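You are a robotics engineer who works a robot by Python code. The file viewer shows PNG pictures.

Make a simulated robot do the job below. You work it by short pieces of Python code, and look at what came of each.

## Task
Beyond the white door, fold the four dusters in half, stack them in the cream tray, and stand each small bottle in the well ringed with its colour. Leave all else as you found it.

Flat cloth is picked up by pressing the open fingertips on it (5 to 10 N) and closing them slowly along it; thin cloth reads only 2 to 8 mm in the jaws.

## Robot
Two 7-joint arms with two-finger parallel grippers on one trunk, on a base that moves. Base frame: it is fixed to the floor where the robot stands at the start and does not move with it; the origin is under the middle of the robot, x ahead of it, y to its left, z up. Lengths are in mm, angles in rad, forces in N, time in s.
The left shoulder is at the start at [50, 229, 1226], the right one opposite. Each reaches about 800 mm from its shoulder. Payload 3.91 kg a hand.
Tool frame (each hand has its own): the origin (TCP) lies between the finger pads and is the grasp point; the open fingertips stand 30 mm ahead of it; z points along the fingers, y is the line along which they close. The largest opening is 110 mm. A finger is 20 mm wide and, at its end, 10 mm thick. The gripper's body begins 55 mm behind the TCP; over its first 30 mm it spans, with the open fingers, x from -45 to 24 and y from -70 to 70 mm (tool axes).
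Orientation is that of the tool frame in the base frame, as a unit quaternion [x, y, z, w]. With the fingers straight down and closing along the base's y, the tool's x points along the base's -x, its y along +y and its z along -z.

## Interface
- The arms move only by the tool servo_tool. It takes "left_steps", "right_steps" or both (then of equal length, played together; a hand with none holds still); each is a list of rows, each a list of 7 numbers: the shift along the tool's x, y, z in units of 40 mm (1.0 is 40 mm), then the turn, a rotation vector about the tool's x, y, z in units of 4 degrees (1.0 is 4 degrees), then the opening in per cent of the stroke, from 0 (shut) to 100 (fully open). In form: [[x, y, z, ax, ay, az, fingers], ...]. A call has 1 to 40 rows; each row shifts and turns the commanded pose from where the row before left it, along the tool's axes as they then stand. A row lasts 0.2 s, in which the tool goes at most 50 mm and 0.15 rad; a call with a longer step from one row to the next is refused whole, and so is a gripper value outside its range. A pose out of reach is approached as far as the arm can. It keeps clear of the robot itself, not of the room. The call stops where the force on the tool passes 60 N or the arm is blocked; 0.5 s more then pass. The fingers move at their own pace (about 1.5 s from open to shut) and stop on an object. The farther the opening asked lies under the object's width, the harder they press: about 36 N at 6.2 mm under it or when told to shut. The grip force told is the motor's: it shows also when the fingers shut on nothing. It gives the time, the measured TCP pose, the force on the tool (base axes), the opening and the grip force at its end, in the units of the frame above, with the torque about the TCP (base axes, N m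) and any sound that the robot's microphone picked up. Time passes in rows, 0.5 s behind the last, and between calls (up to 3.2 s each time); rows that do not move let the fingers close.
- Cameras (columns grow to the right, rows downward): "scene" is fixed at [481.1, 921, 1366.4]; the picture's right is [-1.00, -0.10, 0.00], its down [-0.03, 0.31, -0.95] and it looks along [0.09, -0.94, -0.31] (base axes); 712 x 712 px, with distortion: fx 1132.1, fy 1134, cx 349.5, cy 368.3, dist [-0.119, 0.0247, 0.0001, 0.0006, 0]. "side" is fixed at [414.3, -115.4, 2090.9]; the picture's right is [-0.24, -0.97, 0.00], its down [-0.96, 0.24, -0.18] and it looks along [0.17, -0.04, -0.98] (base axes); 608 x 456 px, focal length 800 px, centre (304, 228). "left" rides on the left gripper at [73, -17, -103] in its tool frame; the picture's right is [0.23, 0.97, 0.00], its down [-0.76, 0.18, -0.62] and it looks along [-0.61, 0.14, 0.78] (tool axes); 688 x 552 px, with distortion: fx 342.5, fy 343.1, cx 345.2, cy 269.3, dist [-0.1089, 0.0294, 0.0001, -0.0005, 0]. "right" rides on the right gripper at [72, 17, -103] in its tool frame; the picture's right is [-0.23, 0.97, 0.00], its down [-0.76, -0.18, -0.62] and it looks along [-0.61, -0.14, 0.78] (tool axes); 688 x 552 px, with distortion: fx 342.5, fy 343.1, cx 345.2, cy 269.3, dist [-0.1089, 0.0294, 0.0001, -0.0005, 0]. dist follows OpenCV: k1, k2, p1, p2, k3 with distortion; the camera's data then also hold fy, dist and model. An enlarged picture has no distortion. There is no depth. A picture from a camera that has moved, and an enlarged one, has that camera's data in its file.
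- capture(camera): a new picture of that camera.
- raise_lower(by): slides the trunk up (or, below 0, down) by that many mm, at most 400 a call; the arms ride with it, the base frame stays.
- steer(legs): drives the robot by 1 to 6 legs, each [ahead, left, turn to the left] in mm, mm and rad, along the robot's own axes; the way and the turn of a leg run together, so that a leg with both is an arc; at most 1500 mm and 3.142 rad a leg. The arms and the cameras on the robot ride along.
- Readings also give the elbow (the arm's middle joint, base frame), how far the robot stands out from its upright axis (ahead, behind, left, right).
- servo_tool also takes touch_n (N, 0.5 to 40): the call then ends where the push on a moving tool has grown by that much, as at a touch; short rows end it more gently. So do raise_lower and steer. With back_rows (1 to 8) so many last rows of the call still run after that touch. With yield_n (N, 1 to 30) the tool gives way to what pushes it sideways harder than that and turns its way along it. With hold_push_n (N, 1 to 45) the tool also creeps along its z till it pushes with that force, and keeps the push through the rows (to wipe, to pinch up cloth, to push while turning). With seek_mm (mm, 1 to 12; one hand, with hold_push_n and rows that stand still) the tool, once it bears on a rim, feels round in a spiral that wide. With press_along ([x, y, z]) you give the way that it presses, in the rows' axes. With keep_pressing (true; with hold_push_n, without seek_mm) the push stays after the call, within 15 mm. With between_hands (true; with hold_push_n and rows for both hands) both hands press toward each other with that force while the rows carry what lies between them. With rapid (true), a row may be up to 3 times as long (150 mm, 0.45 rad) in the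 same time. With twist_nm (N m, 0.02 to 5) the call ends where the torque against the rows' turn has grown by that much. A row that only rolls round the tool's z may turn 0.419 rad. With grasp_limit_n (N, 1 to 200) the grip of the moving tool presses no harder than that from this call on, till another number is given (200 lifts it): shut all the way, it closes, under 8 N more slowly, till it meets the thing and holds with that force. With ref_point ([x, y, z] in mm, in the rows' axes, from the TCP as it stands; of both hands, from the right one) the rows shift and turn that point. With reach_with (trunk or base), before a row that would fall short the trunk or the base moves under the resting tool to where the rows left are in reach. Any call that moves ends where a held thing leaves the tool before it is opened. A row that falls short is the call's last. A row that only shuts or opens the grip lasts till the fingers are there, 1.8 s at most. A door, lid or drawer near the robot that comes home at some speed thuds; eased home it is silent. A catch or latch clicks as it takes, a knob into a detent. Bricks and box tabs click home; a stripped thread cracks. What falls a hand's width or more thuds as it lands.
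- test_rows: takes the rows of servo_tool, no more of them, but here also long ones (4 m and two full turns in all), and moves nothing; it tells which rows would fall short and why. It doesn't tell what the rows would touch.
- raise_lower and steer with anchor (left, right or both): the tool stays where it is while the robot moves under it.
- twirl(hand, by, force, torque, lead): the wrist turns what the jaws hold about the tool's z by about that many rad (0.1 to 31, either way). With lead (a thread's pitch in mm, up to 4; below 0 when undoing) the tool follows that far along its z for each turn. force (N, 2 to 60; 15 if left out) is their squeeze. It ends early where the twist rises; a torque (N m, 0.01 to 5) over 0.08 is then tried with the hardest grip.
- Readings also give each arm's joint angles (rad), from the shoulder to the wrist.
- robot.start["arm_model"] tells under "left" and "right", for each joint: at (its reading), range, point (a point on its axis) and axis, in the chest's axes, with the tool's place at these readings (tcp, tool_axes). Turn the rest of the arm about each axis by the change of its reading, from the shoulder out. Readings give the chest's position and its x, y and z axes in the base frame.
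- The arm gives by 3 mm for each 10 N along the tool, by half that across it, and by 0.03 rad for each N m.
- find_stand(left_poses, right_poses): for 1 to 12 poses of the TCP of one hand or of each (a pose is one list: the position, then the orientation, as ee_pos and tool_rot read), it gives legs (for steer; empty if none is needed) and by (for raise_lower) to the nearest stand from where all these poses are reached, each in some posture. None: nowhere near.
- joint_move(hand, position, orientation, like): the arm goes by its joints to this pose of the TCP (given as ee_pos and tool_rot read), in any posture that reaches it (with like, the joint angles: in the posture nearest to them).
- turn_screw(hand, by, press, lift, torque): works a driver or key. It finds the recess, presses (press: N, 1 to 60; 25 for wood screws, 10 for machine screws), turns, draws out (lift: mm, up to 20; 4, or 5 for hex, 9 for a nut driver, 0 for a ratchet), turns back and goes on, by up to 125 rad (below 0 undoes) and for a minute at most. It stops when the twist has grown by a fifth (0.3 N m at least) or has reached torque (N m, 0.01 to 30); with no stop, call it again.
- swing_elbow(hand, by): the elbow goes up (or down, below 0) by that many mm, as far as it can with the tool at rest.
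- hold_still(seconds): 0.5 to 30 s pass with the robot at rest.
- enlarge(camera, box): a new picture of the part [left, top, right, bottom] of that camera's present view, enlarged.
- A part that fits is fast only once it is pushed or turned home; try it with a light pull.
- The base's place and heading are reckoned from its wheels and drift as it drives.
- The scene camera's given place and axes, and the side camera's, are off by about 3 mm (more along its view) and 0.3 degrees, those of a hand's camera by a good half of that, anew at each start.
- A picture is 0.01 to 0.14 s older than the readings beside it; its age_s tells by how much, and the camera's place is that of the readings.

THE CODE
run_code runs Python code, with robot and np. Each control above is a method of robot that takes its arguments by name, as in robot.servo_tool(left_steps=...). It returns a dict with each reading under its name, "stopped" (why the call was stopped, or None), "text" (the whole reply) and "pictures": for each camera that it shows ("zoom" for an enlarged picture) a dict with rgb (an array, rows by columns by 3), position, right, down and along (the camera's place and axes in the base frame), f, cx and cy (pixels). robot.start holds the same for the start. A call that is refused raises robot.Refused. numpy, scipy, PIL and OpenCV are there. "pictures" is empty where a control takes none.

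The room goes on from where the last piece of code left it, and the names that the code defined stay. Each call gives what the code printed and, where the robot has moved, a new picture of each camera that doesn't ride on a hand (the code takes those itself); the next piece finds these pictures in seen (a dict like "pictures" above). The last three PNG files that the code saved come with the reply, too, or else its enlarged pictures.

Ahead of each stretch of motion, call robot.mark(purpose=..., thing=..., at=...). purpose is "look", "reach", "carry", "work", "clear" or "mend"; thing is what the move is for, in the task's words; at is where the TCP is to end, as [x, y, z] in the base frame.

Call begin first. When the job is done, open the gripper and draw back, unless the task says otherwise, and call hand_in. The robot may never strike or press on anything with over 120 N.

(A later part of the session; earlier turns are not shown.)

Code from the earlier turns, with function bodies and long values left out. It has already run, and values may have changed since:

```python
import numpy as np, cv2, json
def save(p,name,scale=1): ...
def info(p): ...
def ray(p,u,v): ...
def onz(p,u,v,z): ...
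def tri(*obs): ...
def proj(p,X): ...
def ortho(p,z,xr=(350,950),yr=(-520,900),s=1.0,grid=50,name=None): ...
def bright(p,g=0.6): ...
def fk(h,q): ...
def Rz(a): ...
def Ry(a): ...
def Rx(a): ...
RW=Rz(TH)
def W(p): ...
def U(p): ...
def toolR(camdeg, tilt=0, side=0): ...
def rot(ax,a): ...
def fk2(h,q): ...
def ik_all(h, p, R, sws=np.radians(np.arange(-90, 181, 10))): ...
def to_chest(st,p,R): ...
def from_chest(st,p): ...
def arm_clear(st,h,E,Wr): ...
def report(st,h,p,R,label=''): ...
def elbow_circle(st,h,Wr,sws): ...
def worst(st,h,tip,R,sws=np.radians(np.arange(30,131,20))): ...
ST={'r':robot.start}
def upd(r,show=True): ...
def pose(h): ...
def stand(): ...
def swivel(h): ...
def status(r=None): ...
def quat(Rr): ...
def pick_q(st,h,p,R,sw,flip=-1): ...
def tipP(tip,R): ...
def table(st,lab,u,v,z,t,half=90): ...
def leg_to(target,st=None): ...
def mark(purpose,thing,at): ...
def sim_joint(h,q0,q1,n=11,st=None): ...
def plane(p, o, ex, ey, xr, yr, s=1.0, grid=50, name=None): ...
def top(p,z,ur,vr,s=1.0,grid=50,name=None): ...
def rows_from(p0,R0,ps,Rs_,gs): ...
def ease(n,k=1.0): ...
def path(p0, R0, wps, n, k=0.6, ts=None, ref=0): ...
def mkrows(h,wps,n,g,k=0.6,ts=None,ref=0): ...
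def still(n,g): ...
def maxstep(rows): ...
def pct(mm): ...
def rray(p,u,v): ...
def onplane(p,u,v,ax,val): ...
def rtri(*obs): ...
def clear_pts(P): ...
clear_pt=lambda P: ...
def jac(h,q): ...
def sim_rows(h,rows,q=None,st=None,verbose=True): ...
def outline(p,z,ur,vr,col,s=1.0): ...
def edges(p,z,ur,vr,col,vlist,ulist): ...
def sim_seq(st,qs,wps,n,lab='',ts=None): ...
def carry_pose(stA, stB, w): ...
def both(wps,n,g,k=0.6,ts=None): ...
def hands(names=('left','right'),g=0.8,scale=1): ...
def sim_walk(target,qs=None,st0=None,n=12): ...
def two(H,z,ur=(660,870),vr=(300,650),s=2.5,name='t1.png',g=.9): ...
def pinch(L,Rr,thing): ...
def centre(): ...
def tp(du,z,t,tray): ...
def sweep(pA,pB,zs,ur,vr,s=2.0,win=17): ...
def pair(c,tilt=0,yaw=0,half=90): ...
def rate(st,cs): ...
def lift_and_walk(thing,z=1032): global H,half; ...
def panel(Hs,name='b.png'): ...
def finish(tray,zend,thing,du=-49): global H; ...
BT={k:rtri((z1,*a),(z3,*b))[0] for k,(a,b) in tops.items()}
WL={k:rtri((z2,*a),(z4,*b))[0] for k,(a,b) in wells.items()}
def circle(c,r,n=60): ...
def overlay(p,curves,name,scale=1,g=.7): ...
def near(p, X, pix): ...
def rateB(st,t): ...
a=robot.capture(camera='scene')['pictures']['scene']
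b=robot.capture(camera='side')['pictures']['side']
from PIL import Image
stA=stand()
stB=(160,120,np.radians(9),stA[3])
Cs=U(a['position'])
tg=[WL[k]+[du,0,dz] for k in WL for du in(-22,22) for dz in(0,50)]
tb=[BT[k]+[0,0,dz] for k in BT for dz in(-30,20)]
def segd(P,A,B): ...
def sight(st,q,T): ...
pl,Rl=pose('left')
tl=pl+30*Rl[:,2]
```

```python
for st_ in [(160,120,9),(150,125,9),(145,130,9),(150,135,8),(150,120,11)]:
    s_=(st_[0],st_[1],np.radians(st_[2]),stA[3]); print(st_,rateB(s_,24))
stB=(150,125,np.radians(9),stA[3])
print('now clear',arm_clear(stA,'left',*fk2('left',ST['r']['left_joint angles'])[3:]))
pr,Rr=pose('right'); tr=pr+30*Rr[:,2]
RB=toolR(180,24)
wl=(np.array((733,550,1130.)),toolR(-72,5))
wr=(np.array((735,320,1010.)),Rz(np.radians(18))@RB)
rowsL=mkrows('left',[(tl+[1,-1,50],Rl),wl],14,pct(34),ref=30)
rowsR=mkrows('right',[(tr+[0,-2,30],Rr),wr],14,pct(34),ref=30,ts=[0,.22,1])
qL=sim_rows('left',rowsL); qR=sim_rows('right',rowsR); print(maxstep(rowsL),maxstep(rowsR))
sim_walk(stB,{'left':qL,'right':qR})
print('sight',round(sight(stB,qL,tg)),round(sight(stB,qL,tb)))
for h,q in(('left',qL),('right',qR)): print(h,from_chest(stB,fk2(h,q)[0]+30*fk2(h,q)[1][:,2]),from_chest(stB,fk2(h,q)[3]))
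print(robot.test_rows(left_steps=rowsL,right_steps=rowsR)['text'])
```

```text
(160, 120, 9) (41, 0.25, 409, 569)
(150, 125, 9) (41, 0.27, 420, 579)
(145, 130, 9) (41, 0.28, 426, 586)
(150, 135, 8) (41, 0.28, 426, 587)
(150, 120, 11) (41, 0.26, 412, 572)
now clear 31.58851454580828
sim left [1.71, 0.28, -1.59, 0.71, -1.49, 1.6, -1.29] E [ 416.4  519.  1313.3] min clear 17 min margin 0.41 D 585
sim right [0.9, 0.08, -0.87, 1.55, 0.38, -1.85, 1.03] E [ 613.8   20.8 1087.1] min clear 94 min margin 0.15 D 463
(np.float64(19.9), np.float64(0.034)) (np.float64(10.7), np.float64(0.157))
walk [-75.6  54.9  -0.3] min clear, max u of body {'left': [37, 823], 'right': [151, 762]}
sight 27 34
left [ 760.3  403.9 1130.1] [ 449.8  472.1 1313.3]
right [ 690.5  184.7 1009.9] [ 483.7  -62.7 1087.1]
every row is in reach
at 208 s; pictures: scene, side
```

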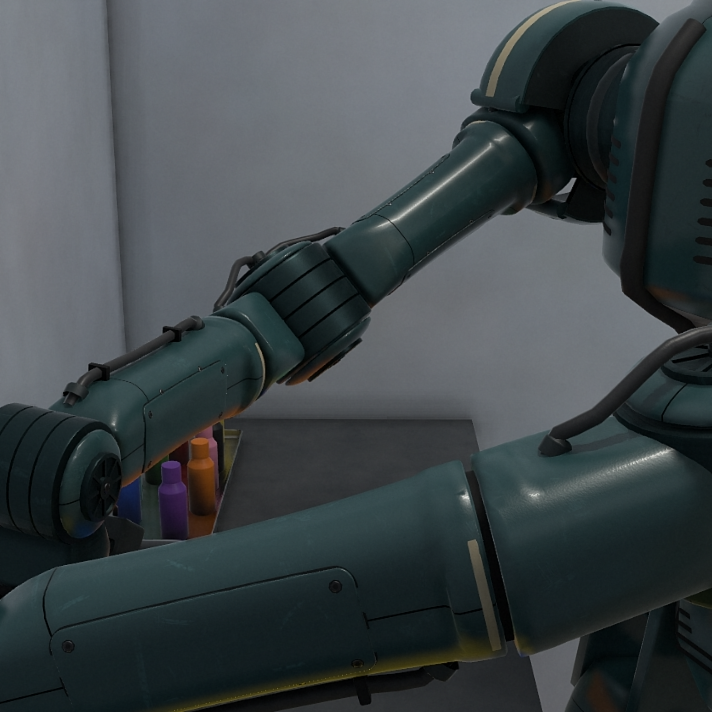

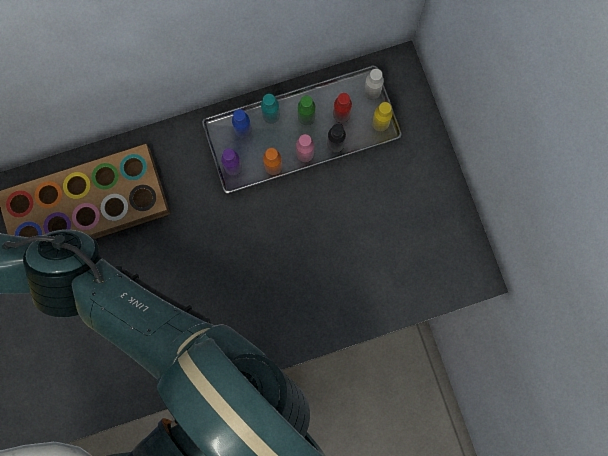

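```python
wr=(np.array((742,315,1000.)),Rz(np.radians(18))@toolR(180,27))
wl=(np.array((738,548,1130.)),toolR(-72,5))
rowsL=mkrows('left',[(tl+[8,-1,45],Rl),(np.array((740,554,1050.)),toolR(-79,5)),wl],16,pct(34),ref=30)
rowsR=mkrows('right',[(tr+[0,-2,25],Rr),wr],16,pct(34),ref=30,ts=[0,.18,1],k=0.5)
qL=sim_rows('left',rowsL); qR=sim_rows('right',rowsR); print(maxstep(rowsL),maxstep(rowsR))
sim_walk(stB,{'left':qL,'right':qR})
assert maxstep(rowsR)[1]<0.149
mark('clear','dusters',tipP(*wr))
r=upd(robot.servo_tool(left_steps=rowsL,right_steps=rowsR))
H=hands()
```

```text
sim left [1.71, 0.25, -1.59, 0.67, -1.49, 1.6, -1.31] E [ 422.   512.1 1313.2] min clear 32 min margin 0.41 D 589
sim right [0.86, 0.11, -0.88, 1.58, 0.33, -1.81, 1.03] E [ 611.3    9.7 1078.3] min clear 94 min margin 0.2 D 457
(np.float64(17.5), np.float64(0.032)) (np.float64(8.7), np.float64(0.127))
walk [-75.6  54.9  -0.3] min clear, max u of body {'left': [45, 827], 'right': [154, 764]}
  > left joints allow a turn about the tool's z of: [1.571, -4.363]
  > right joints allow a turn about the tool's z of: [2.443, -4.538]
t 212.2 stand [238.5  96.6] 27.0 1272 [700.0, 300.0, 350.0, 320.0]
  left tcp [ 735.1  549.2 1160.4] tip [ 737.8  549.1 1130.5] z [0.089, -0.004, -0.996] F [-0.2  0.1 -0.2] open 33.8 0.0 
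     elbow [ 422.3  511.8 1312.9] sw,D (91, 590) [1.71, 0.25, -1.58, 0.66, -1.5, 1.6, -1.32]
  right tcp [ 729.3  311.3 1028. ] tip [ 742.1  315.5 1001.2] z [0.427, 0.138, -0.894] F [0.2 0.4 1.3] open 34.0 0.1 
     elbow [ 616.8    8.8 1083.9] sw,D (41, 458) [0.88, 0.12, -0.9, 1.58, 0.36, -1.8, 1.05]
at 212 s; pictures: scene, side, left.png, right.png
```

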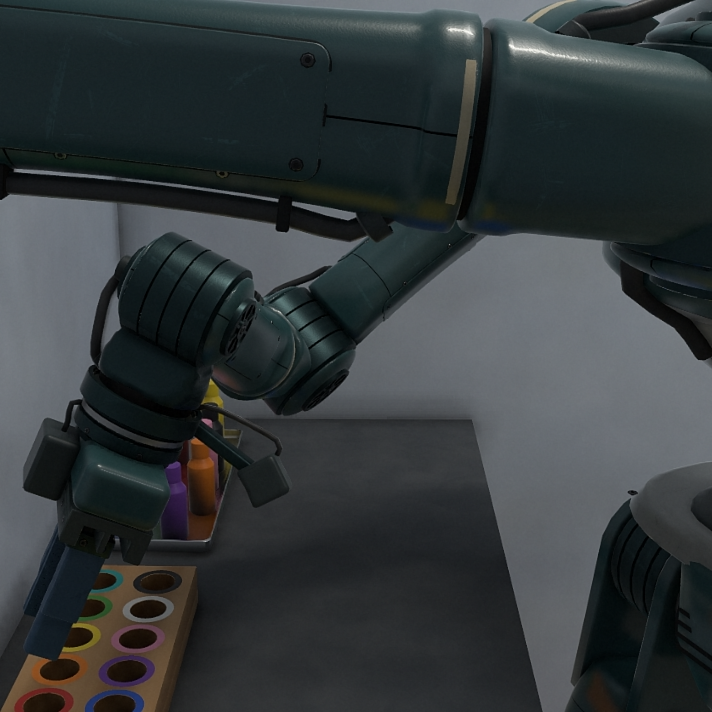

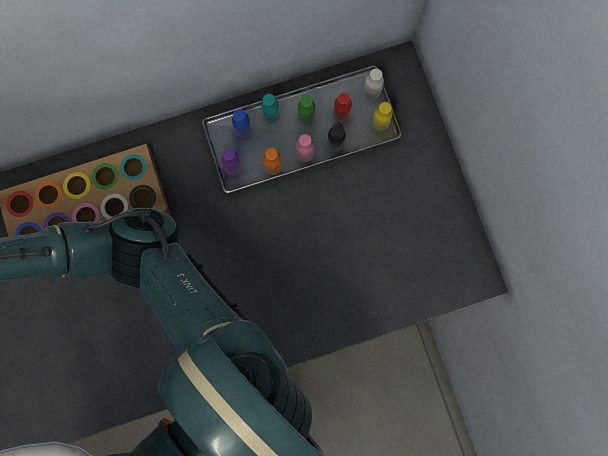

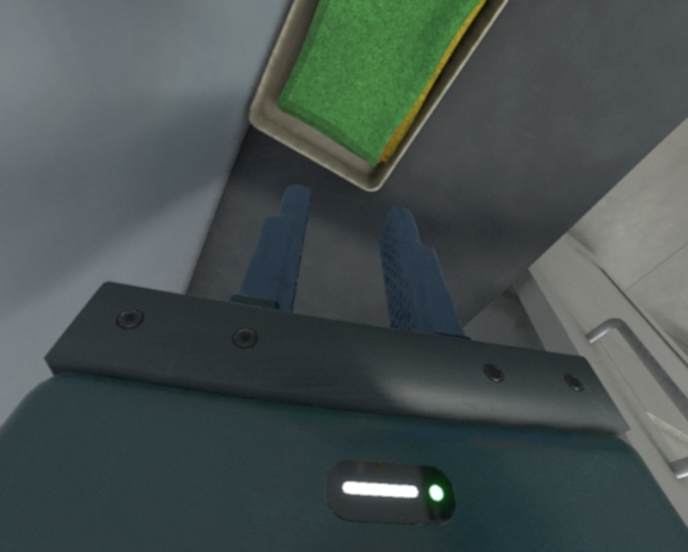

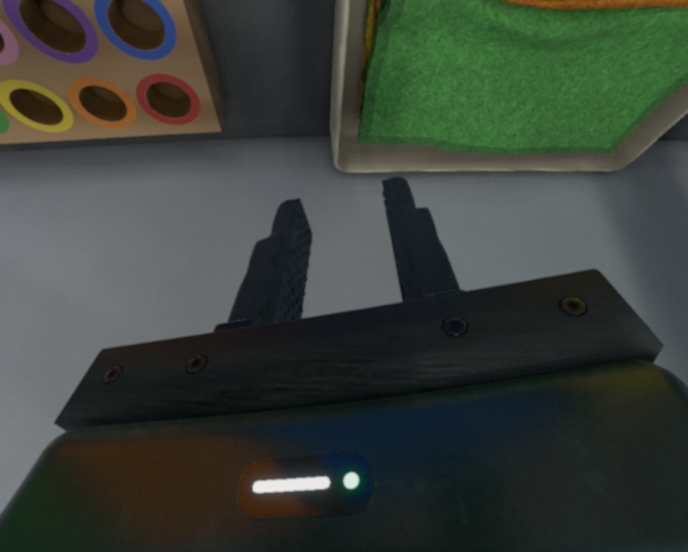

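```python
leg=leg_to(stB); leg[2]/=1.04; print(leg)
sim_walk(stB)
pB=from_chest(stB,to_chest(stand(),*pose('right'))[0])
mark('reach','teal bottle',pB)
r=upd(robot.steer(legs=[leg]))
H=hands()
```

```text
[-75.67367638909322, 54.613088489804554, -0.30184650703895227]
walk [-75.7  54.6  -0.3] min clear, max u of body {'left': [44, 828], 'right': [152, 766]}
t 213.8 stand [148.8 122.4] 9.5 1272 [700.0, 300.0, 350.0, 320.0]
  left tcp [ 758.1  405.6 1160.8] tip [ 760.7  404.8 1130.9] z [0.084, -0.029, -0.996] F [-0.2  0.1 -0.2] open 33.8 0.1 
     elbow [ 448.6  464.5 1313.2] sw,D (91, 589) [1.71, 0.25, -1.58, 0.66, -1.5, 1.6, -1.32]
  right tcp [ 681.5  180.4 1028.1] tip [ 695.   180.5 1001.3] z [0.45, 0.004, -0.893] F [-0.4  0.3  0.5] open 34.0 0.1 
     elbow [ 483.6  -74.9 1084. ] sw,D (42, 459) [0.88, 0.12, -0.9, 1.57, 0.36, -1.8, 1.05]
at 214 s; pictures: scene, side, left.png, right.png
```

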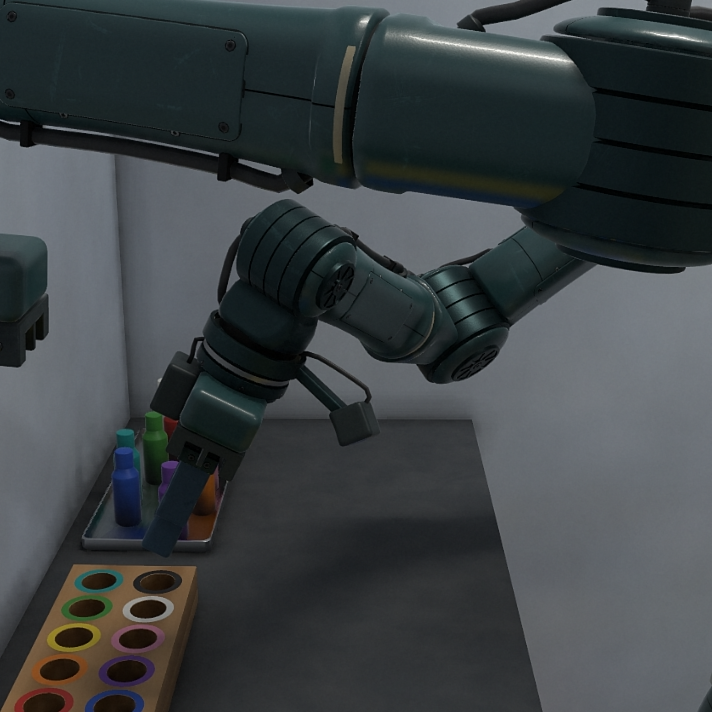

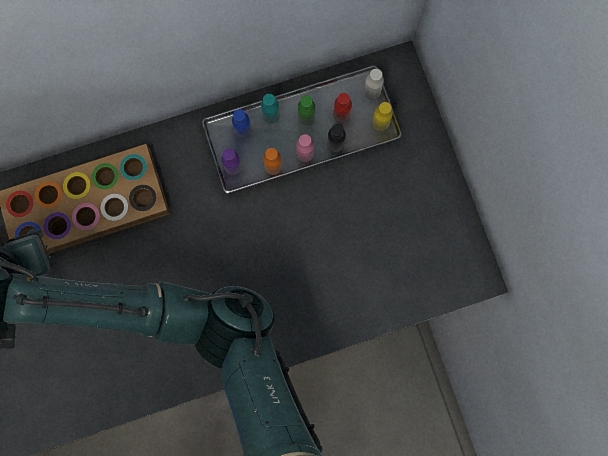

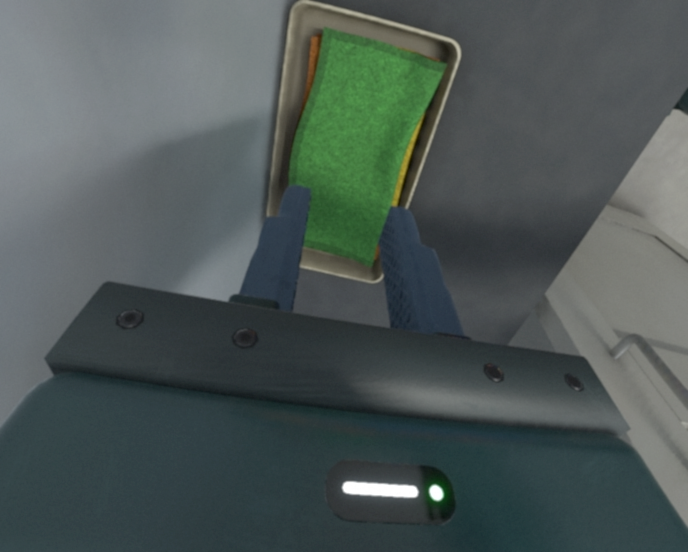

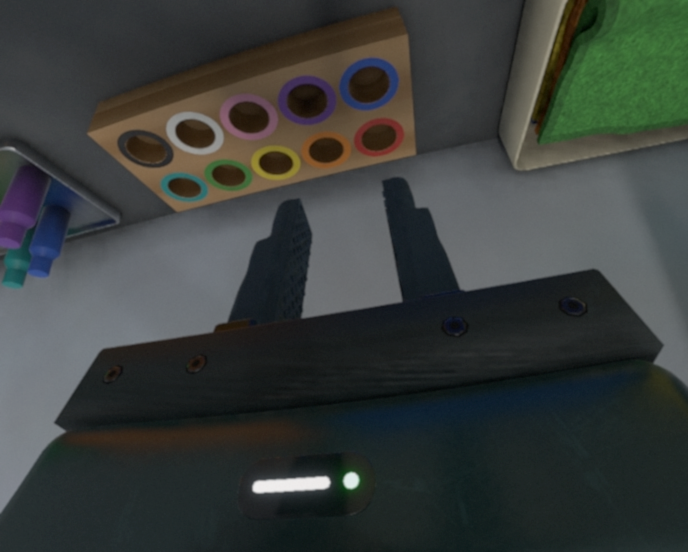

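```python
from scipy.ndimage import map_coordinates, gaussian_filter, gaussian_filter1d
from scipy.optimize import least_squares
def zoom(cam,box): return robot.enlarge(camera=cam,box=[float(x) for x in box])['pictures']['zoom']
def samp(p,X):
    sh=X.shape[:-1]; uv=proj(p,X.reshape(-1,3)@RW.T); I=p['rgb'].astype(float)
    o=np.stack([map_coordinates(I[...,c],[uv[:,1],uv[:,0]],order=1,cval=np.nan) for c in range(3)],-1)
    return o.reshape(*sh,3)
def ring_edge(p,c,r0,span=3.0,angs=None,step=0.1):
    angs=np.radians(np.arange(0,360,4)) if angs is None else angs
    rr=np.arange(r0-span,r0+span+1e-6,step); d=np.stack([np.cos(angs),np.sin(angs),0*angs],1)
    S=samp(p,np.array(c)+rr[None,:,None]*d[:,None,:])
    G=np.linalg.norm(gaussian_filter1d(S,4,axis=1,order=1,mode='nearest'),axis=2)
    ok=np.isfinite(G).all(1); G=np.nan_to_num(G); i=G.argmax(1); ok&=(i>2)&(i<len(rr)-3)
    return (np.array(c)+rr[i][:,None]*d)[ok]
def fitc(P,c,r=None):
    f=lambda x:np.linalg.norm(P[:,:2]-x[:2],axis=1)-(x[2] if r is None else r)
    s=least_squares(f,[c[0],c[1],21.5],loss='cauchy',f_scale=0.2); return s.x,np.median(abs(s.fun))
def ring(p,c,it=3):
    c=np.array(c,float)
    for sp in (4,2.5,1.5)[:it]:
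        P=ring_edge(p,c,21.5,sp); x,e=fitc(P,c); c[:2]=x[:2]
    return c,x[2],e
zr=zoom('right',[80,0,430,230]); print(zr['rgb'].shape,zr['f'])
overlay(zr,[(circle(WL[k]+[0,0,-4],21.5),'white') for k in WL],'a.png',scale=1.5)
zs=zoom('scene',[0,540,220,712]); print(zs['rgb'].shape,zs['f'])
overlay(zs,[(circle(WL[k],21.5),'white') for k in WL],'b.png',scale=1.5)
```

```text
(548, 688, 3) 613.4
(712, 712, 3) 3540.2
at 214 s; pictures: a.png, b.png
```

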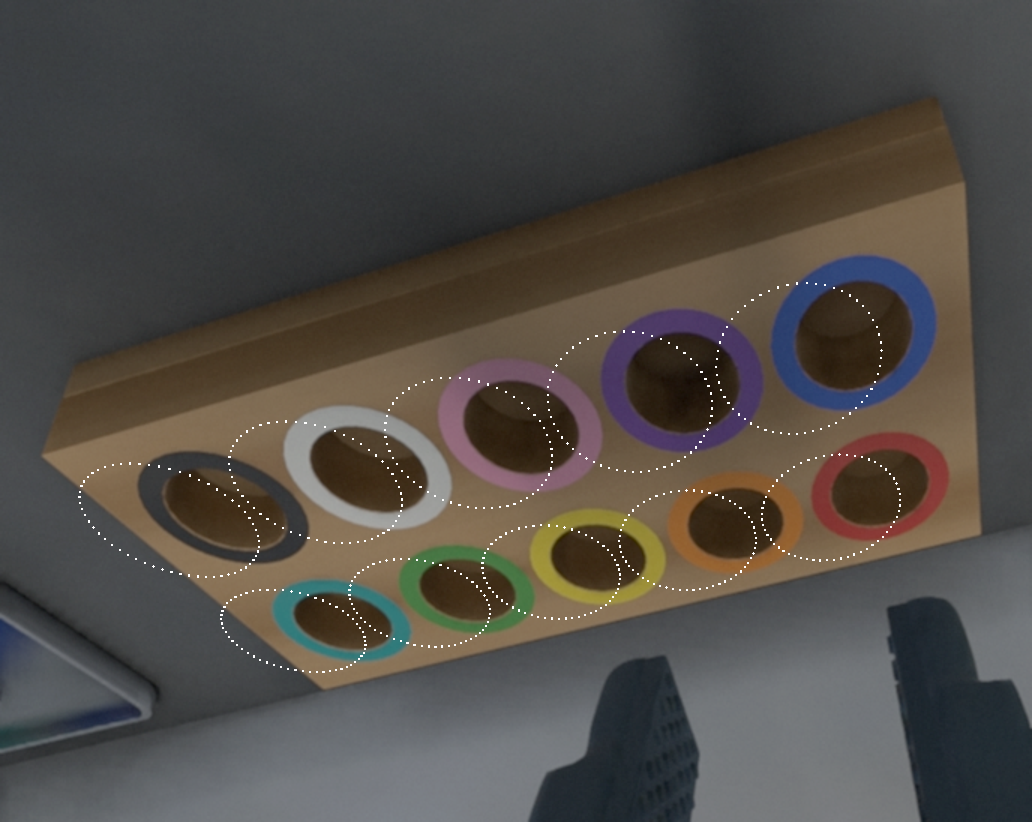

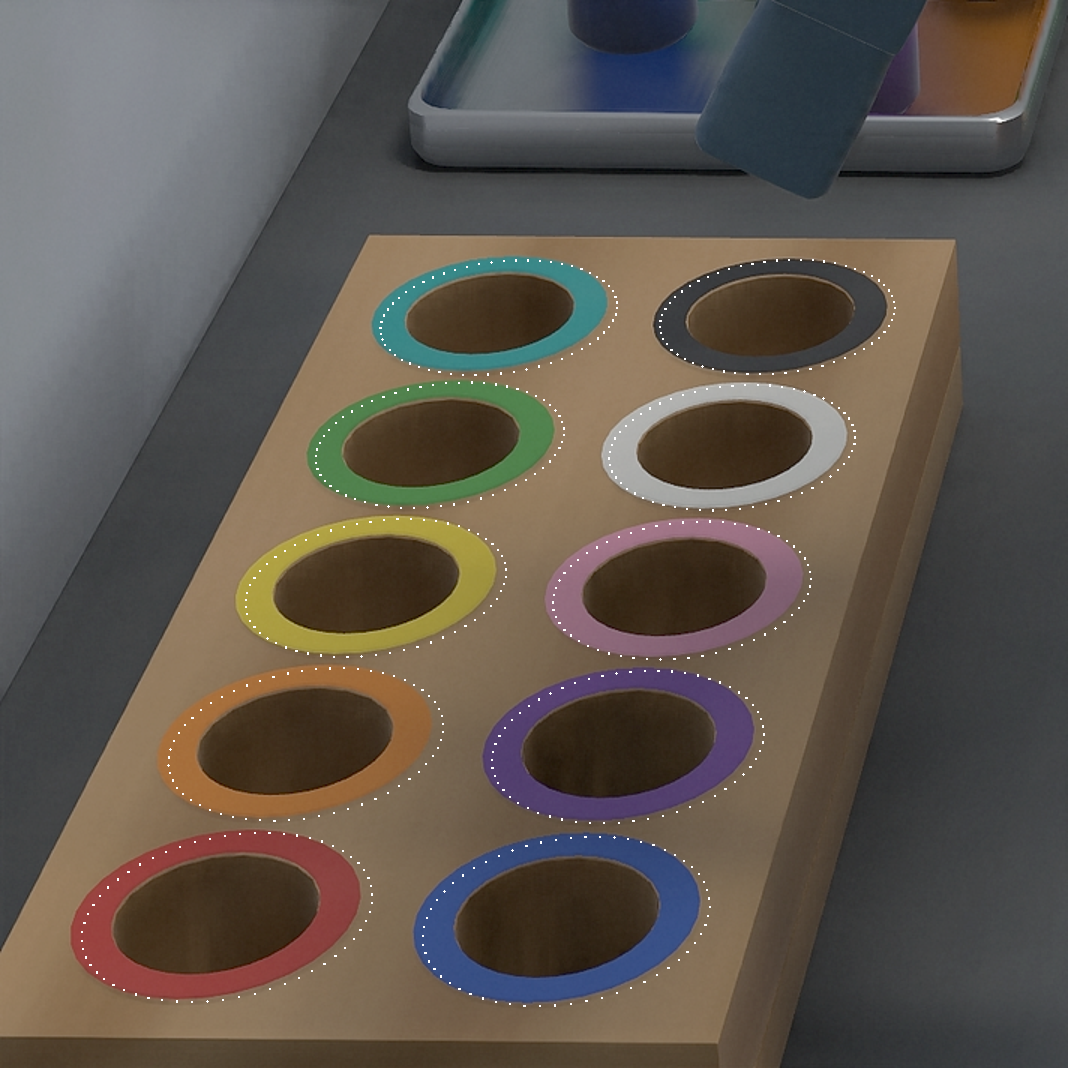

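```python
pix={'black':(223,507),'white':(367,467),'pink':(520,425),'purple':(681,380),'blue':(853,333),'teal':(341,620),'green':(467,589),'yellow':(597,556),'orange':(735,522),'red':(880,487)}
IDX={'black':(0,0),'white':(0,1),'pink':(0,2),'purple':(0,3),'blue':(0,4),'teal':(1,0),'green':(1,1),'yellow':(1,2),'orange':(1,3),'red':(1,4)}
for z in (870,874,878):
    res={}
    for k in pix:
        c=onplane(zr,pix[k][0]/1.5,pix[k][1]/1.5,2,z); res[k]=ring(zr,c)
    print(z); 
    for k in res: print('  ',k,np.round(res[k][0],2).tolist(),round(res[k][1],2),round(res[k][2],2),np.round(res[k][0]-WL[k],1).tolist())
print('scene')
for k in pix:
    c,r_,e=ring(zs,WL[k]+[1.5,0,0]); print('  ',k,np.round(c,2).tolist(),round(r_,2),round(e,2))
```

```text
870
   black [739.07, 18.74, 870.0] 21.33 0.03 [3.9, 12.8, -9.2]
   white [737.84, 65.05, 870.0] 21.59 0.01 [2.8, 13.3, -8.6]
   pink [736.52, 111.37, 870.0] 21.54 0.04 [1.4, 14.0, -8.0]
   purple [735.18, 157.69, 870.0] 21.45 0.05 [0.3, 14.3, -7.8]
   blue [733.88, 203.89, 870.0] 21.39 0.01 [-1.0, 14.8, -7.3]
   teal [791.48, 20.03, 870.0] 21.29 0.02 [4.4, 14.0, -8.6]
   green [790.19, 66.4, 870.0] 21.33 0.03 [3.1, 14.5, -8.7]
   yellow [788.93, 112.71, 870.0] 21.56 0.05 [2.0, 14.9, -8.2]
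   orange [787.58, 159.0, 870.0] 21.47 0.03 [0.7, 15.5, -7.9]
   red [786.2, 205.29, 870.0] 21.34 0.05 [-0.6, 15.7, -7.7]
874
   black [735.98, 22.01, 874.0] 20.95 0.05 [0.8, 16.0, -5.2]
   white [734.77, 67.47, 874.0] 21.19 0.01 [-0.3, 15.7, -4.6]
   pink [733.48, 112.94, 874.0] 21.14 0.04 [-1.6, 15.6, -4.0]
   purple [732.16, 158.41, 874.0] 21.06 0.05 [-2.7, 15.0, -3.8]
   blue [730.88, 203.75, 874.0] 21.0 0.01 [-4.0, 14.6, -3.3]
   teal [787.43, 23.28, 874.0] 20.94 0.05 [0.4, 17.2, -4.6]
   green [786.15, 68.81, 874.0] 20.95 0.05 [-0.9, 16.9, -4.7]
   yellow [784.92, 114.26, 874.0] 21.17 0.06 [-2.1, 16.5, -4.2]
   orange [783.59, 159.7, 874.0] 21.08 0.02 [-3.2, 16.1, -3.9]
   red [782.22, 205.12, 874.0] 20.95 0.05 [-4.6, 15.6, -3.7]
878
   black [732.89, 25.29, 878.0] 20.6 0.01 [-2.3, 19.3, -1.2]
   white [731.7, 69.9, 878.0] 20.8 0.01 [-3.3, 18.2, -0.6]
   pink [730.43, 114.52, 878.0] 20.75 0.05 [-4.7, 17.2, -0.0]
   purple [729.14, 159.12, 878.0] 20.69 0.01 [-5.7, 15.8, 0.2]
   blue [727.91, 203.63, 878.0] 20.65 0.04 [-7.0, 14.5, 0.7]
   teal [783.39, 26.53, 878.0] 20.69 0.05 [-3.7, 20.5, -0.6]
   green [782.13, 71.19, 878.0] 20.65 0.04 [-4.9, 19.3, -0.7]
   yellow [780.91, 115.79, 878.0] 20.79 0.02 [-6.1, 18.0, -0.2]
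   orange [779.61, 160.39, 878.0] 20.75 0.05 [-7.2, 16.8, 0.1]
   red [778.28, 204.97, 878.0] 20.6 0.01 [-8.5, 15.4, 0.3]
scene
   black [736.69, 5.41, 879.23] 21.45 0.05
   white [736.73, 50.76, 878.64] 21.5 0.01
   pink [736.77, 96.24, 878.04] 21.51 0.02
   purple [736.65, 142.42, 877.83] 21.52 0.03
   blue [736.67, 188.09, 877.29] 21.53 0.03
   teal [789.24, 4.41, 878.64] 21.47 0.06
   green [789.01, 50.97, 878.7] 21.47 0.03
   yellow [789.05, 96.63, 878.25] 21.5 0.0
   orange [789.04, 142.47, 877.86] 21.5 0.0
   red [788.91, 188.73, 877.68] 21.51 0.02
at 214 s; pictures: none, as the robot has not moved
```

```python
def grid_fit(p,init):
    # rigid 46 x 52 grid through the fitted ring edges
    obs=[]
    for k,c in init.items():
        P=ring_edge(p,c,21.5,1.5); obs.append((k,P))
    o=U(p['position'])
    def f(x):
        out=[]
        for k,P in obs:
            Q=o+(P-o)*((x[2]-o[2])/(P[:,2]-o[2]))[:,None]; c=np.array([x[0],x[1],0])+Rz(x[3])@np.array([52*(IDX[k][0]-.5),46*(IDX[k][1]-2),0])
            out.append(np.linalg.norm(Q[:,:2]-c[:2],axis=1)-x[4])
        return np.concatenate(out)
    s=least_squares(f,[761,113,872,0.028,21.4],loss='cauchy',f_scale=0.2); return s.x,np.median(abs(s.fun))
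init={k:ring(zr,onplane(zr,pix[k][0]/1.5,pix[k][1]/1.5,2,871.6))[0] for k in pix}
G,e=grid_fit(zr,init); print(np.round(G,3).tolist(),np.degrees(G[3]),e)
WA={k:np.array([G[0],G[1],G[2]])+Rz(G[3])@np.array([52*(IDX[k][0]-.5),46*(IDX[k][1]-2),0]) for k in IDX}
cF=np.mean([WL[k] for k in WL],0)
def F2A(P): return G[:3]+Rz(G[3])@(np.array(P,float)-cF)
BA={k:F2A(BT[k]) for k in BT}
for k in BA: print(k,BA[k],WA[k])
RB=toolR(181.6,24)
tgt=BA['teal']+[-2,0,36]
rows=mkrows('right',[(np.array([785,-60,985.]),RB),(tgt,RB)],14,pct(34),ref=30); print(maxstep(rows)); sim_rows('right',rows)
print(robot.test_rows(right_steps=rows)['text'])
```

```text
[761.329, 112.619, 871.526, 0.028, 21.275] 1.6007701390670062 0.09213642299259739
purple [ 751.5 -127.4  921.3] [734.1 157.9 871.5]
blue [ 807.2 -160.1  921.2] [732.8 203.9 871.5]
teal [ 817.  -209.5  921.6] [789.9  21.4 871.5]
orange [ 734.  -189.4  921.5] [786.  159.3 871.5]
pink [ 739.5 -243.4  922. ] [735.3 111.9 871.5]
green [ 797.6 -263.1  922. ] [788.6  67.4 871.5]
black [ 741.3 -295.4  922.3] [737.9  19.9 871.5]
red [ 785.5 -319.1  921.7] [784.7 205.3 871.5]
white [ 807.9 -377.7  922.1] [736.6  65.9 871.5]
yellow [ 752.7 -374.5  922.2] [787.3 113.3 871.5]
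(np.float64(37.9), np.float64(0.008))
sim right [0.75, 0.8, -0.53, 1.27, 0.82, -1.33, 0.27] E [ 434.2 -280.7 1120.9] min clear 75 min margin 0.22 D 514
every row is in reach
at 214 s; pictures: scene, side
```

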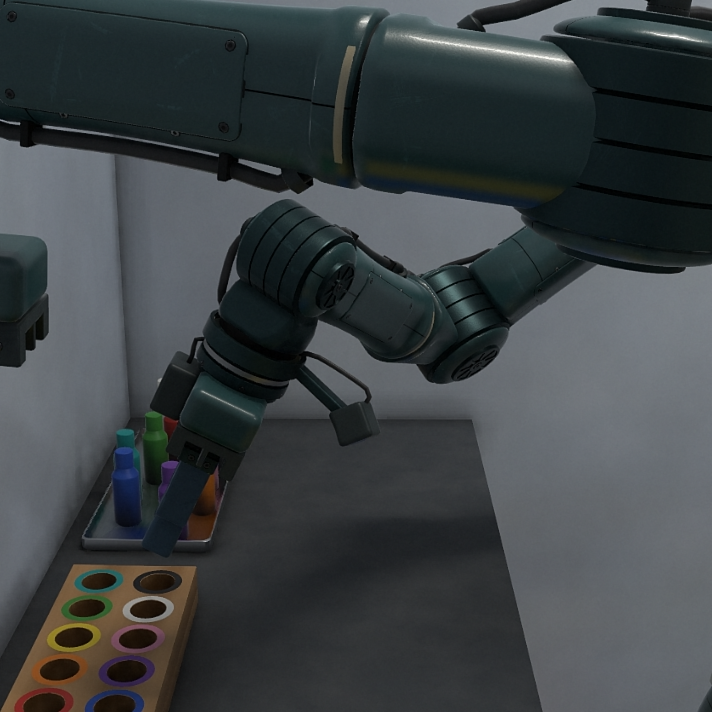

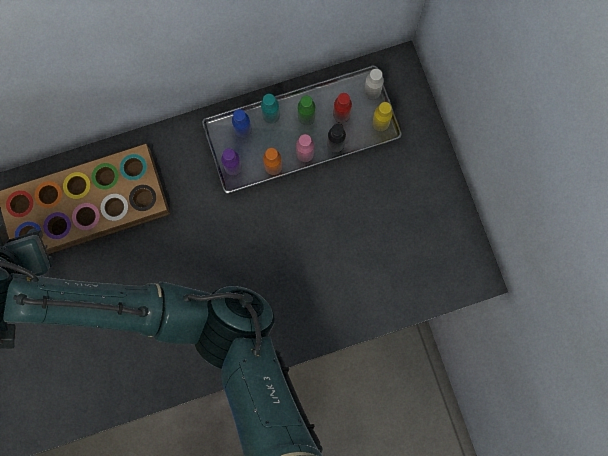

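```python
chk=onplane(H['right'],13,283,2,921.6); print('teal top seen at',chk,'expected',BA['teal'])
assert np.linalg.norm(chk-BA['teal'])<20
mark('reach','teal bottle',tipP(tgt,RB))
r=upd(robot.servo_tool(right_steps=rows))
H=hands(('right',))
overlay(H['right'],[(circle(BA[k],9.5,30),'white') for k in BA]+[(circle(BA[k]-[0,0,80],14,30),'yellow') for k in BA],'right.png',scale=1.6)
```

```text
teal top seen at [ 809.8 -199.4  921.6] expected [ 817.  -209.5  921.6]
  > right joints allow a turn about the tool's z of: [3.84, -3.316]
t 217.7 stand [148.9 122.6] 9.3 1272 [700.0, 300.0, 350.0, 510.0]
  left tcp [ 758.3  405.6 1160.3] tip [ 760.9  404.7 1130.4] z [0.084, -0.029, -0.996] F [-0.1  0.1 -0.1] open 33.8 0.1 
     elbow [ 448.6  464.5 1313.2] sw,D (91, 588) [1.71, 0.25, -1.58, 0.66, -1.5, 1.6, -1.32]
  right tcp [ 803.5 -209.   984.9] tip [ 815.6 -209.   957.5] z [0.405, -0.0, -0.914] F [0.4 0.1 0.9] open 34.0 0.0 
     elbow [ 436.3 -275.8 1117.9] sw,D (53, 516) [0.75, 0.78, -0.5, 1.26, 0.8, -1.35, 0.26]
at 218 s; pictures: scene, side, right.png
```

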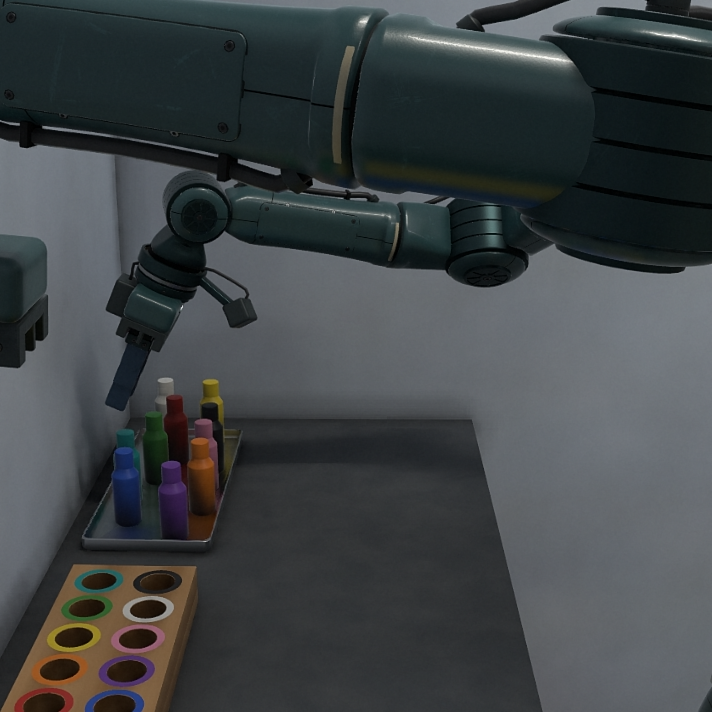

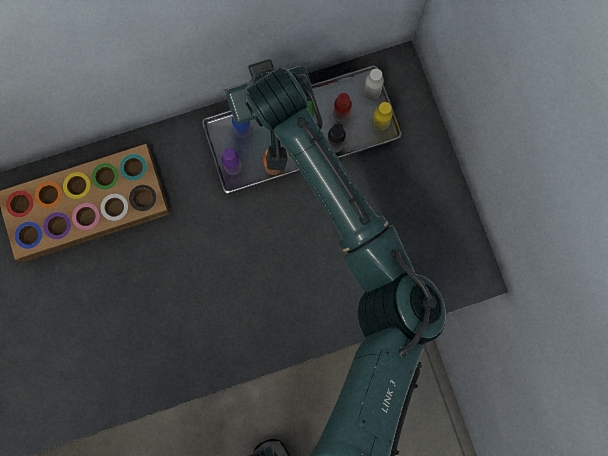

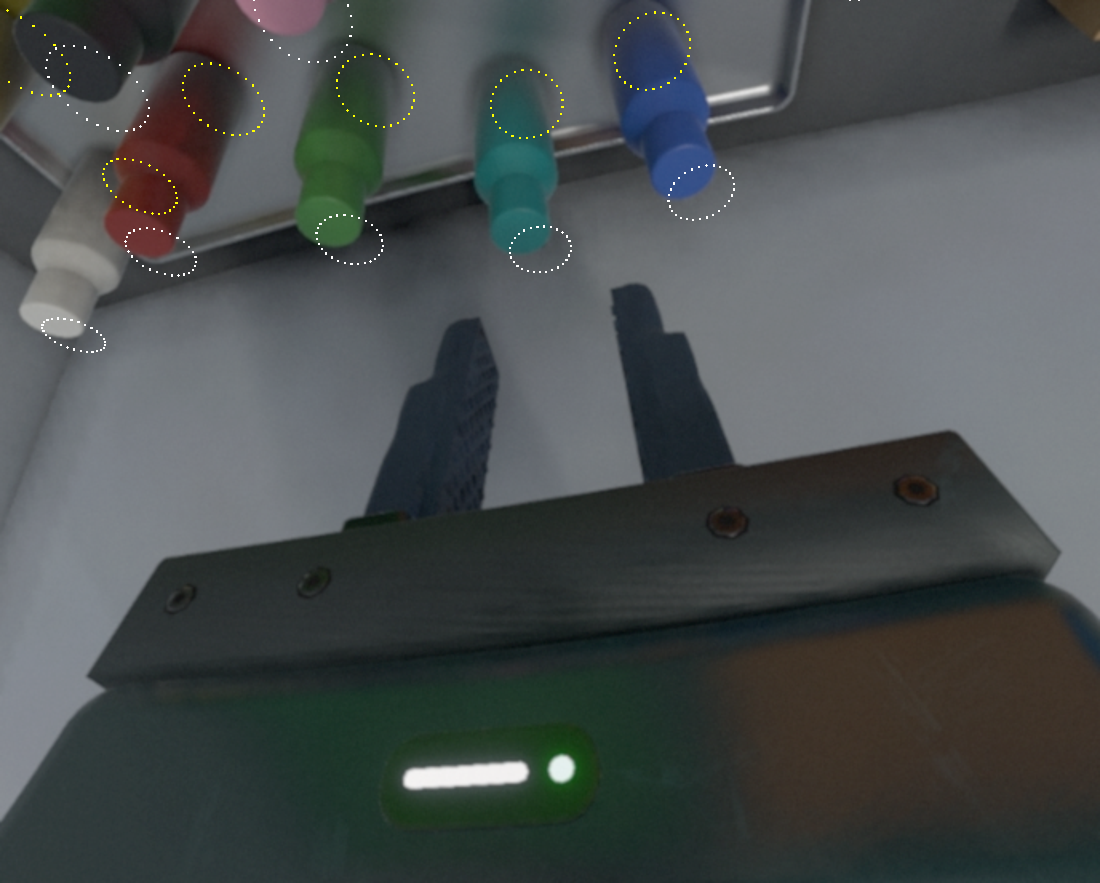

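```python
zb=zoom('right',[240,20,500,230]); save(bright(zb,.7),'a.png',1.5); print(zb['f'])
zb2=zoom('right',[0,0,260,230]); save(bright(zb2,.7),'b.png',1.5)
zsb=zoom('scene',[70,340,230,500]); save(bright(zsb,.7),'c.png',1.4); print(zsb['f'])
```

```text
819.8
4961.1
at 218 s; pictures: a.png, b.png, c.png
```

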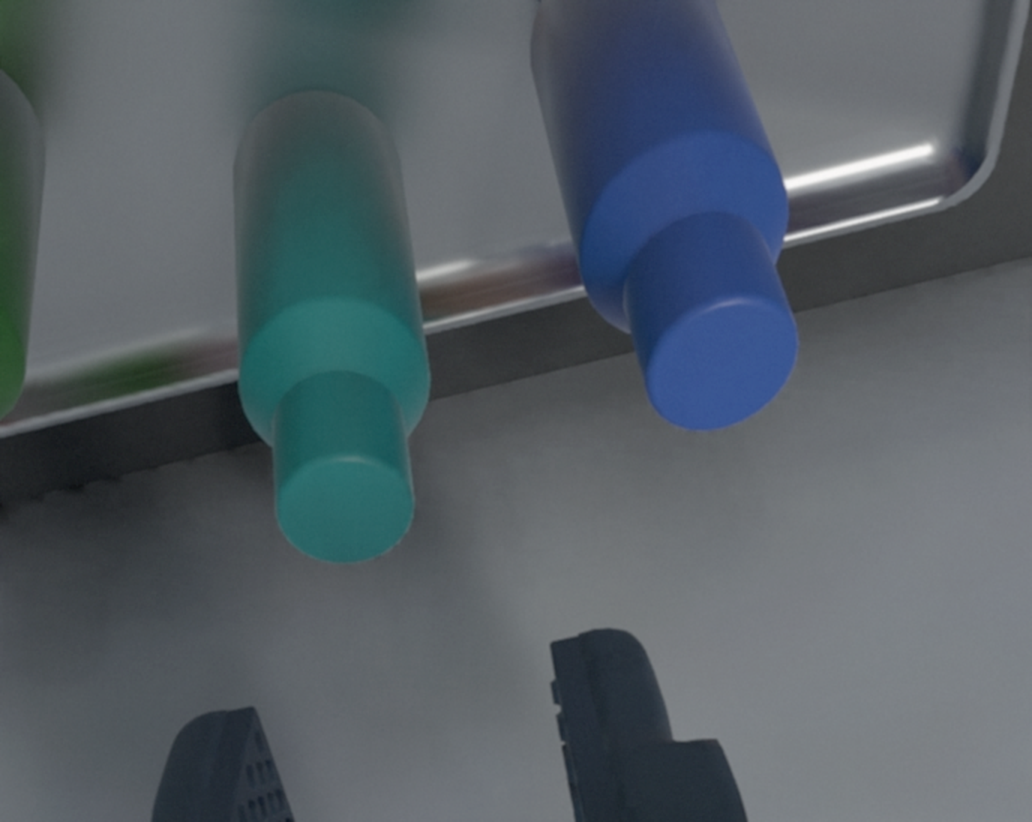

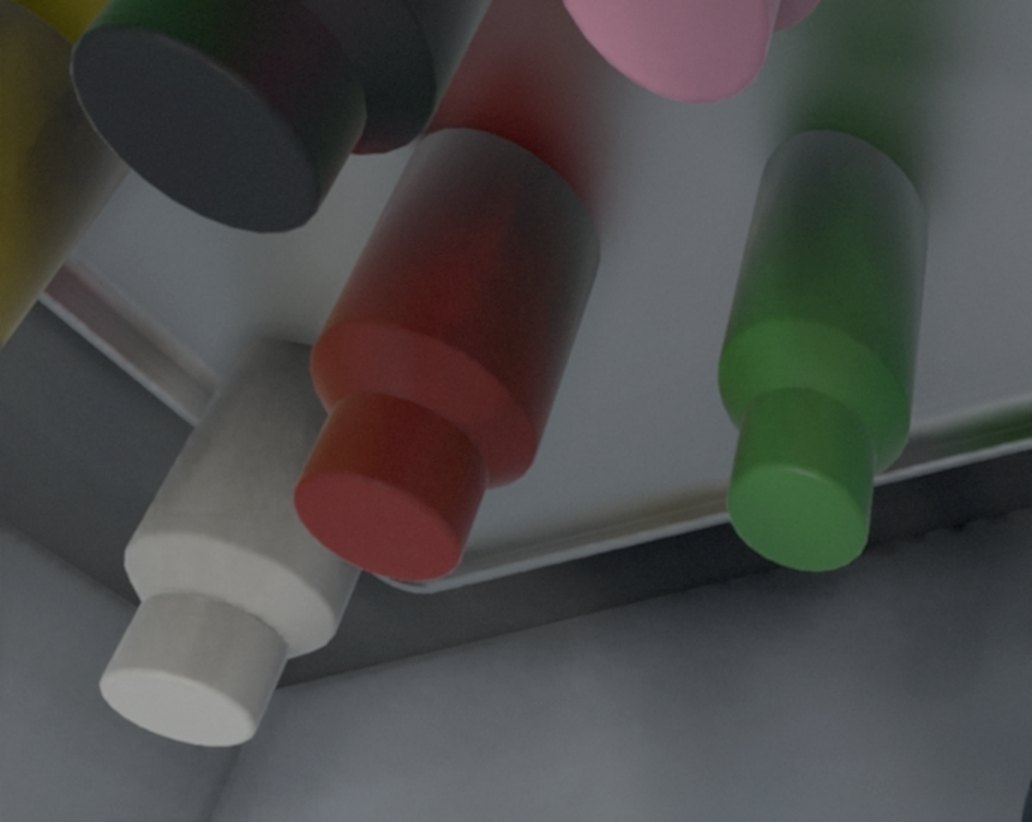

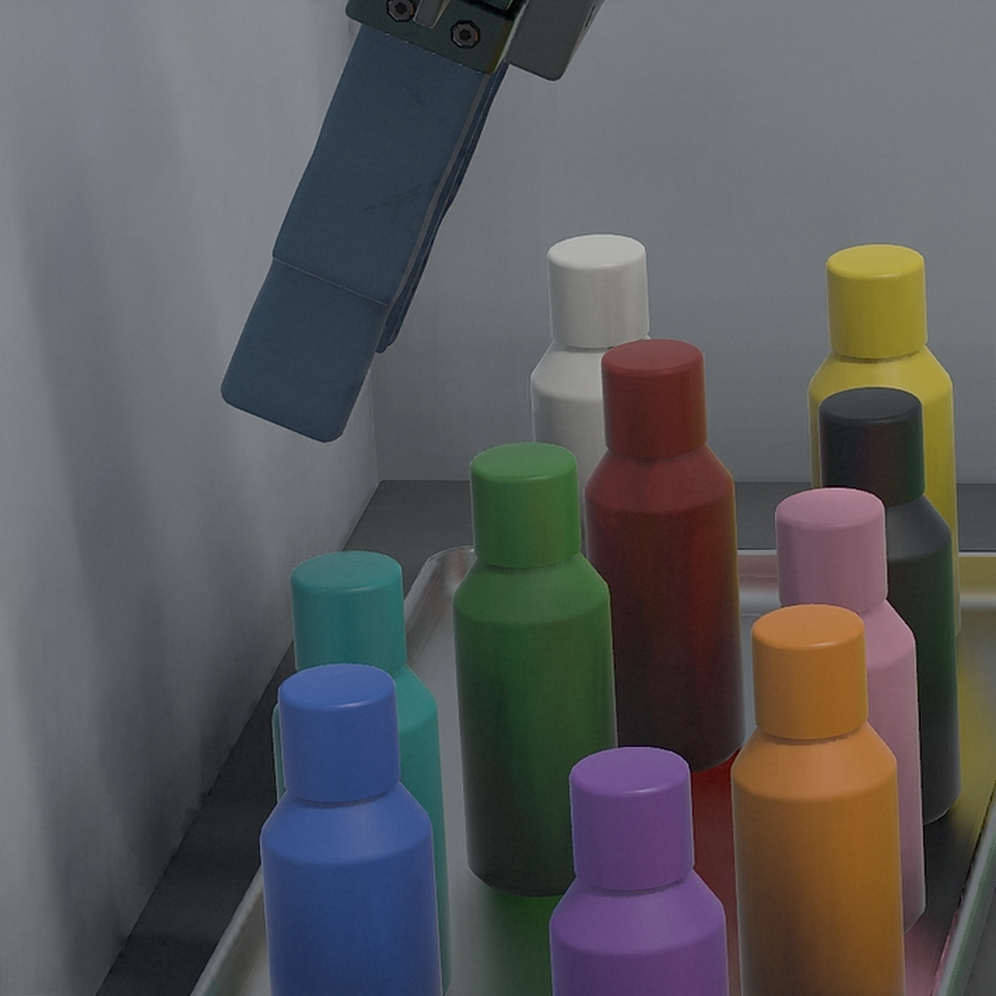

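```python
ob=[('teal',zb,345,508),('blue',zb,722,364),('green',zb2,798,518),('red',zb2,380,527),('white',zb2,178,707),('black',zb2,196,129)]
cB=np.array([780,-270,928.5])
def f(x):
    out=[]
    for k,p,a_,b_ in ob:
        X=onplane(p,a_/1.5,b_/1.5,2,x[2]); Y=np.r_[x[:2],0]+Rz(x[3])@(BT[k]-cB); out+=list((X-Y)[:2])
    return out
s=least_squares(f,[785,-258,922,0.02]); print(s.x,np.degrees(s.x[3]),np.round(s.fun,1))
XB=s.x
BA={k:np.r_[(np.r_[XB[:2],0]+Rz(XB[3])@(BT[k]-cB))[:2],XB[2]] for k in BT}
for k in BA: print(k,BA[k],np.round(BA[k]-BT[k],1))
p_,R_=pose('right'); tip=p_+30*R_[:,2]
dv=tip[1]-BA['teal'][1]
ft=onplane(zsb,279/1.4,421/1.4,1,BT['teal'][1]+dv+17+8); ct=onplane(zsb,346/1.4,571/1.4,1,BT['teal'][1])
print('scene: finger tip - cap top',ft-ct,' arm:',tip-BA['teal'])
# cap size
for a_,b_ in[(277,505),(414,505)]: print(onplane(zb,a_/1.5,b_/1.5,2,XB[2]))
for a_,b_ in[(291,580),(402,575),(346,592),(346,660)]: print(onplane(zsb,a_/1.4,b_/1.4,1,BT['teal'][1]))
for a_,b_ in[(524,464),(524,484),(527,568),(530,620),(535,892)]: print('green',onplane(zsb,a_/1.4,b_/1.4,1,BT['green'][1]+(0 if b_<470 else 9.5 if b_<600 else 14)))
```

```text
[ 784.8 -258.6  918.2    0. ] 1.5191196560000313 [-0.2 -0.4 -0.4 -0.1  0.5 -0.2  0.2  0.6  0.1 -0.7 -0.2  0.8]
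purple [ 745.9 -131.6  918.2] [ 1.4 10.4 -9.9]
blue [ 801.5 -164.4  918.2] [ 2.3 11.9 -9.7]
teal [ 811.2 -213.8  918.2] [  3.6  12.1 -10.2]
orange [ 728.3 -193.6  918.2] [  3.    9.9 -10.1]
pink [ 733.7 -247.6  918.2] [  4.5  10.  -10.5]
green [ 791.7 -267.4  918.2] [  5.   11.6 -10.5]
black [ 735.4 -299.6  918.2] [  5.8  10.1 -10.8]
red [ 779.6 -323.4  918.2] [  6.5  11.2 -10.3]
white [ 801.9 -382.   918.2] [  8.   11.8 -10.6]
yellow [ 746.7 -378.7  918.2] [  7.9  10.3 -10.7]
scene: finger tip - cap top [ 2.5 29.8 38.4]  arm: [ 4.4  4.8 39.3]
[ 808.3 -222.8  918.2]
[ 812.8 -205.1  918.2]
[ 819.2 -225.9  926.6]
[ 800.  -225.9  927.7]
[ 809.8 -225.9  924.5]
[ 810.6 -225.9  911.9]
green [ 788.7 -279.   928.1]
green [ 786.9 -269.5  927.9]
green [ 787.3 -269.5  911.9]
green [ 786.4 -265.   903.7]
green [ 788.4 -265.   850.9]
at 218 s; pictures: none, as the robot has not moved
```

```python
def in_tool(p,a_,b_,ax,val):
    p_,R_=pose('right'); o,d=rray(p,a_,b_); o=R_.T@(o-p_); d=R_.T@d; return o+d*(val-o[ax])/d[ax]
c1=in_tool(zb,551/1.5,644/1.5,2,30); c2=in_tool(zb,254/1.5,708/1.5,2,30); print(c1,c2,(c1+c2)/2)
yoff=(c1[1]+c2[1])/2; assert abs(yoff)<2
vy=(pose('right')[1]@[0,yoff,0]); print('finger centre offset',vy)
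GOFF=np.array([3,0,-12.5])-vy*[0,1,0]
tgt=BA['teal']+GOFF
p_,R_=pose('right'); tip=p_+30*R_[:,2]
rows=mkrows('right',[(tgt+[0,0,22],RB),(tgt,RB)],6,pct(34),ref=30)+still(1,pct(34))+still(1,0)
mark('reach','teal bottle',tipP(tgt,RB))
r=upd(robot.servo_tool(right_steps=rows,grasp_limit_n=14))
zsb=zoom('scene',[70,380,190,500]); save(bright(zsb,.7),'c.png',1.2)
zb=zoom('right',[240,60,460,240]); save(bright(zb,.7),'a.png',1.2)
```

```text
[10.6 18.9 30. ] [ 10.6 -16.7  30. ] [10.6  1.1 30. ]
finger centre offset [-0.   1.1 -0. ]
  > right joints allow a turn about the tool's z of: [3.84, -3.316]
t 220.9 stand [148.9 122.6] 9.3 1272 [700.0, 300.0, 350.0, 500.0]
  left tcp [ 758.2  405.6 1160.4] tip [ 760.8  404.7 1130.5] z [0.084, -0.029, -0.996] F [ 0.   0.2 -0.1] open 33.8 0.0 
     elbow [ 448.6  464.5 1313.2] sw,D (91, 588) [1.71, 0.25, -1.58, 0.66, -1.5, 1.6, -1.32]
  right tcp [ 801.4 -214.2  932.7] tip [ 813.5 -214.4  905.2] z [0.403, -0.005, -0.915] F [0.3 0.2 1.2] open 0.0 10.9 
     elbow [ 428.8 -269.3 1102. ] sw,D (54, 530) [0.69, 0.75, -0.51, 1.18, 0.77, -1.22, 0.23]
at 221 s; pictures: scene, side, c.png, a.png
```

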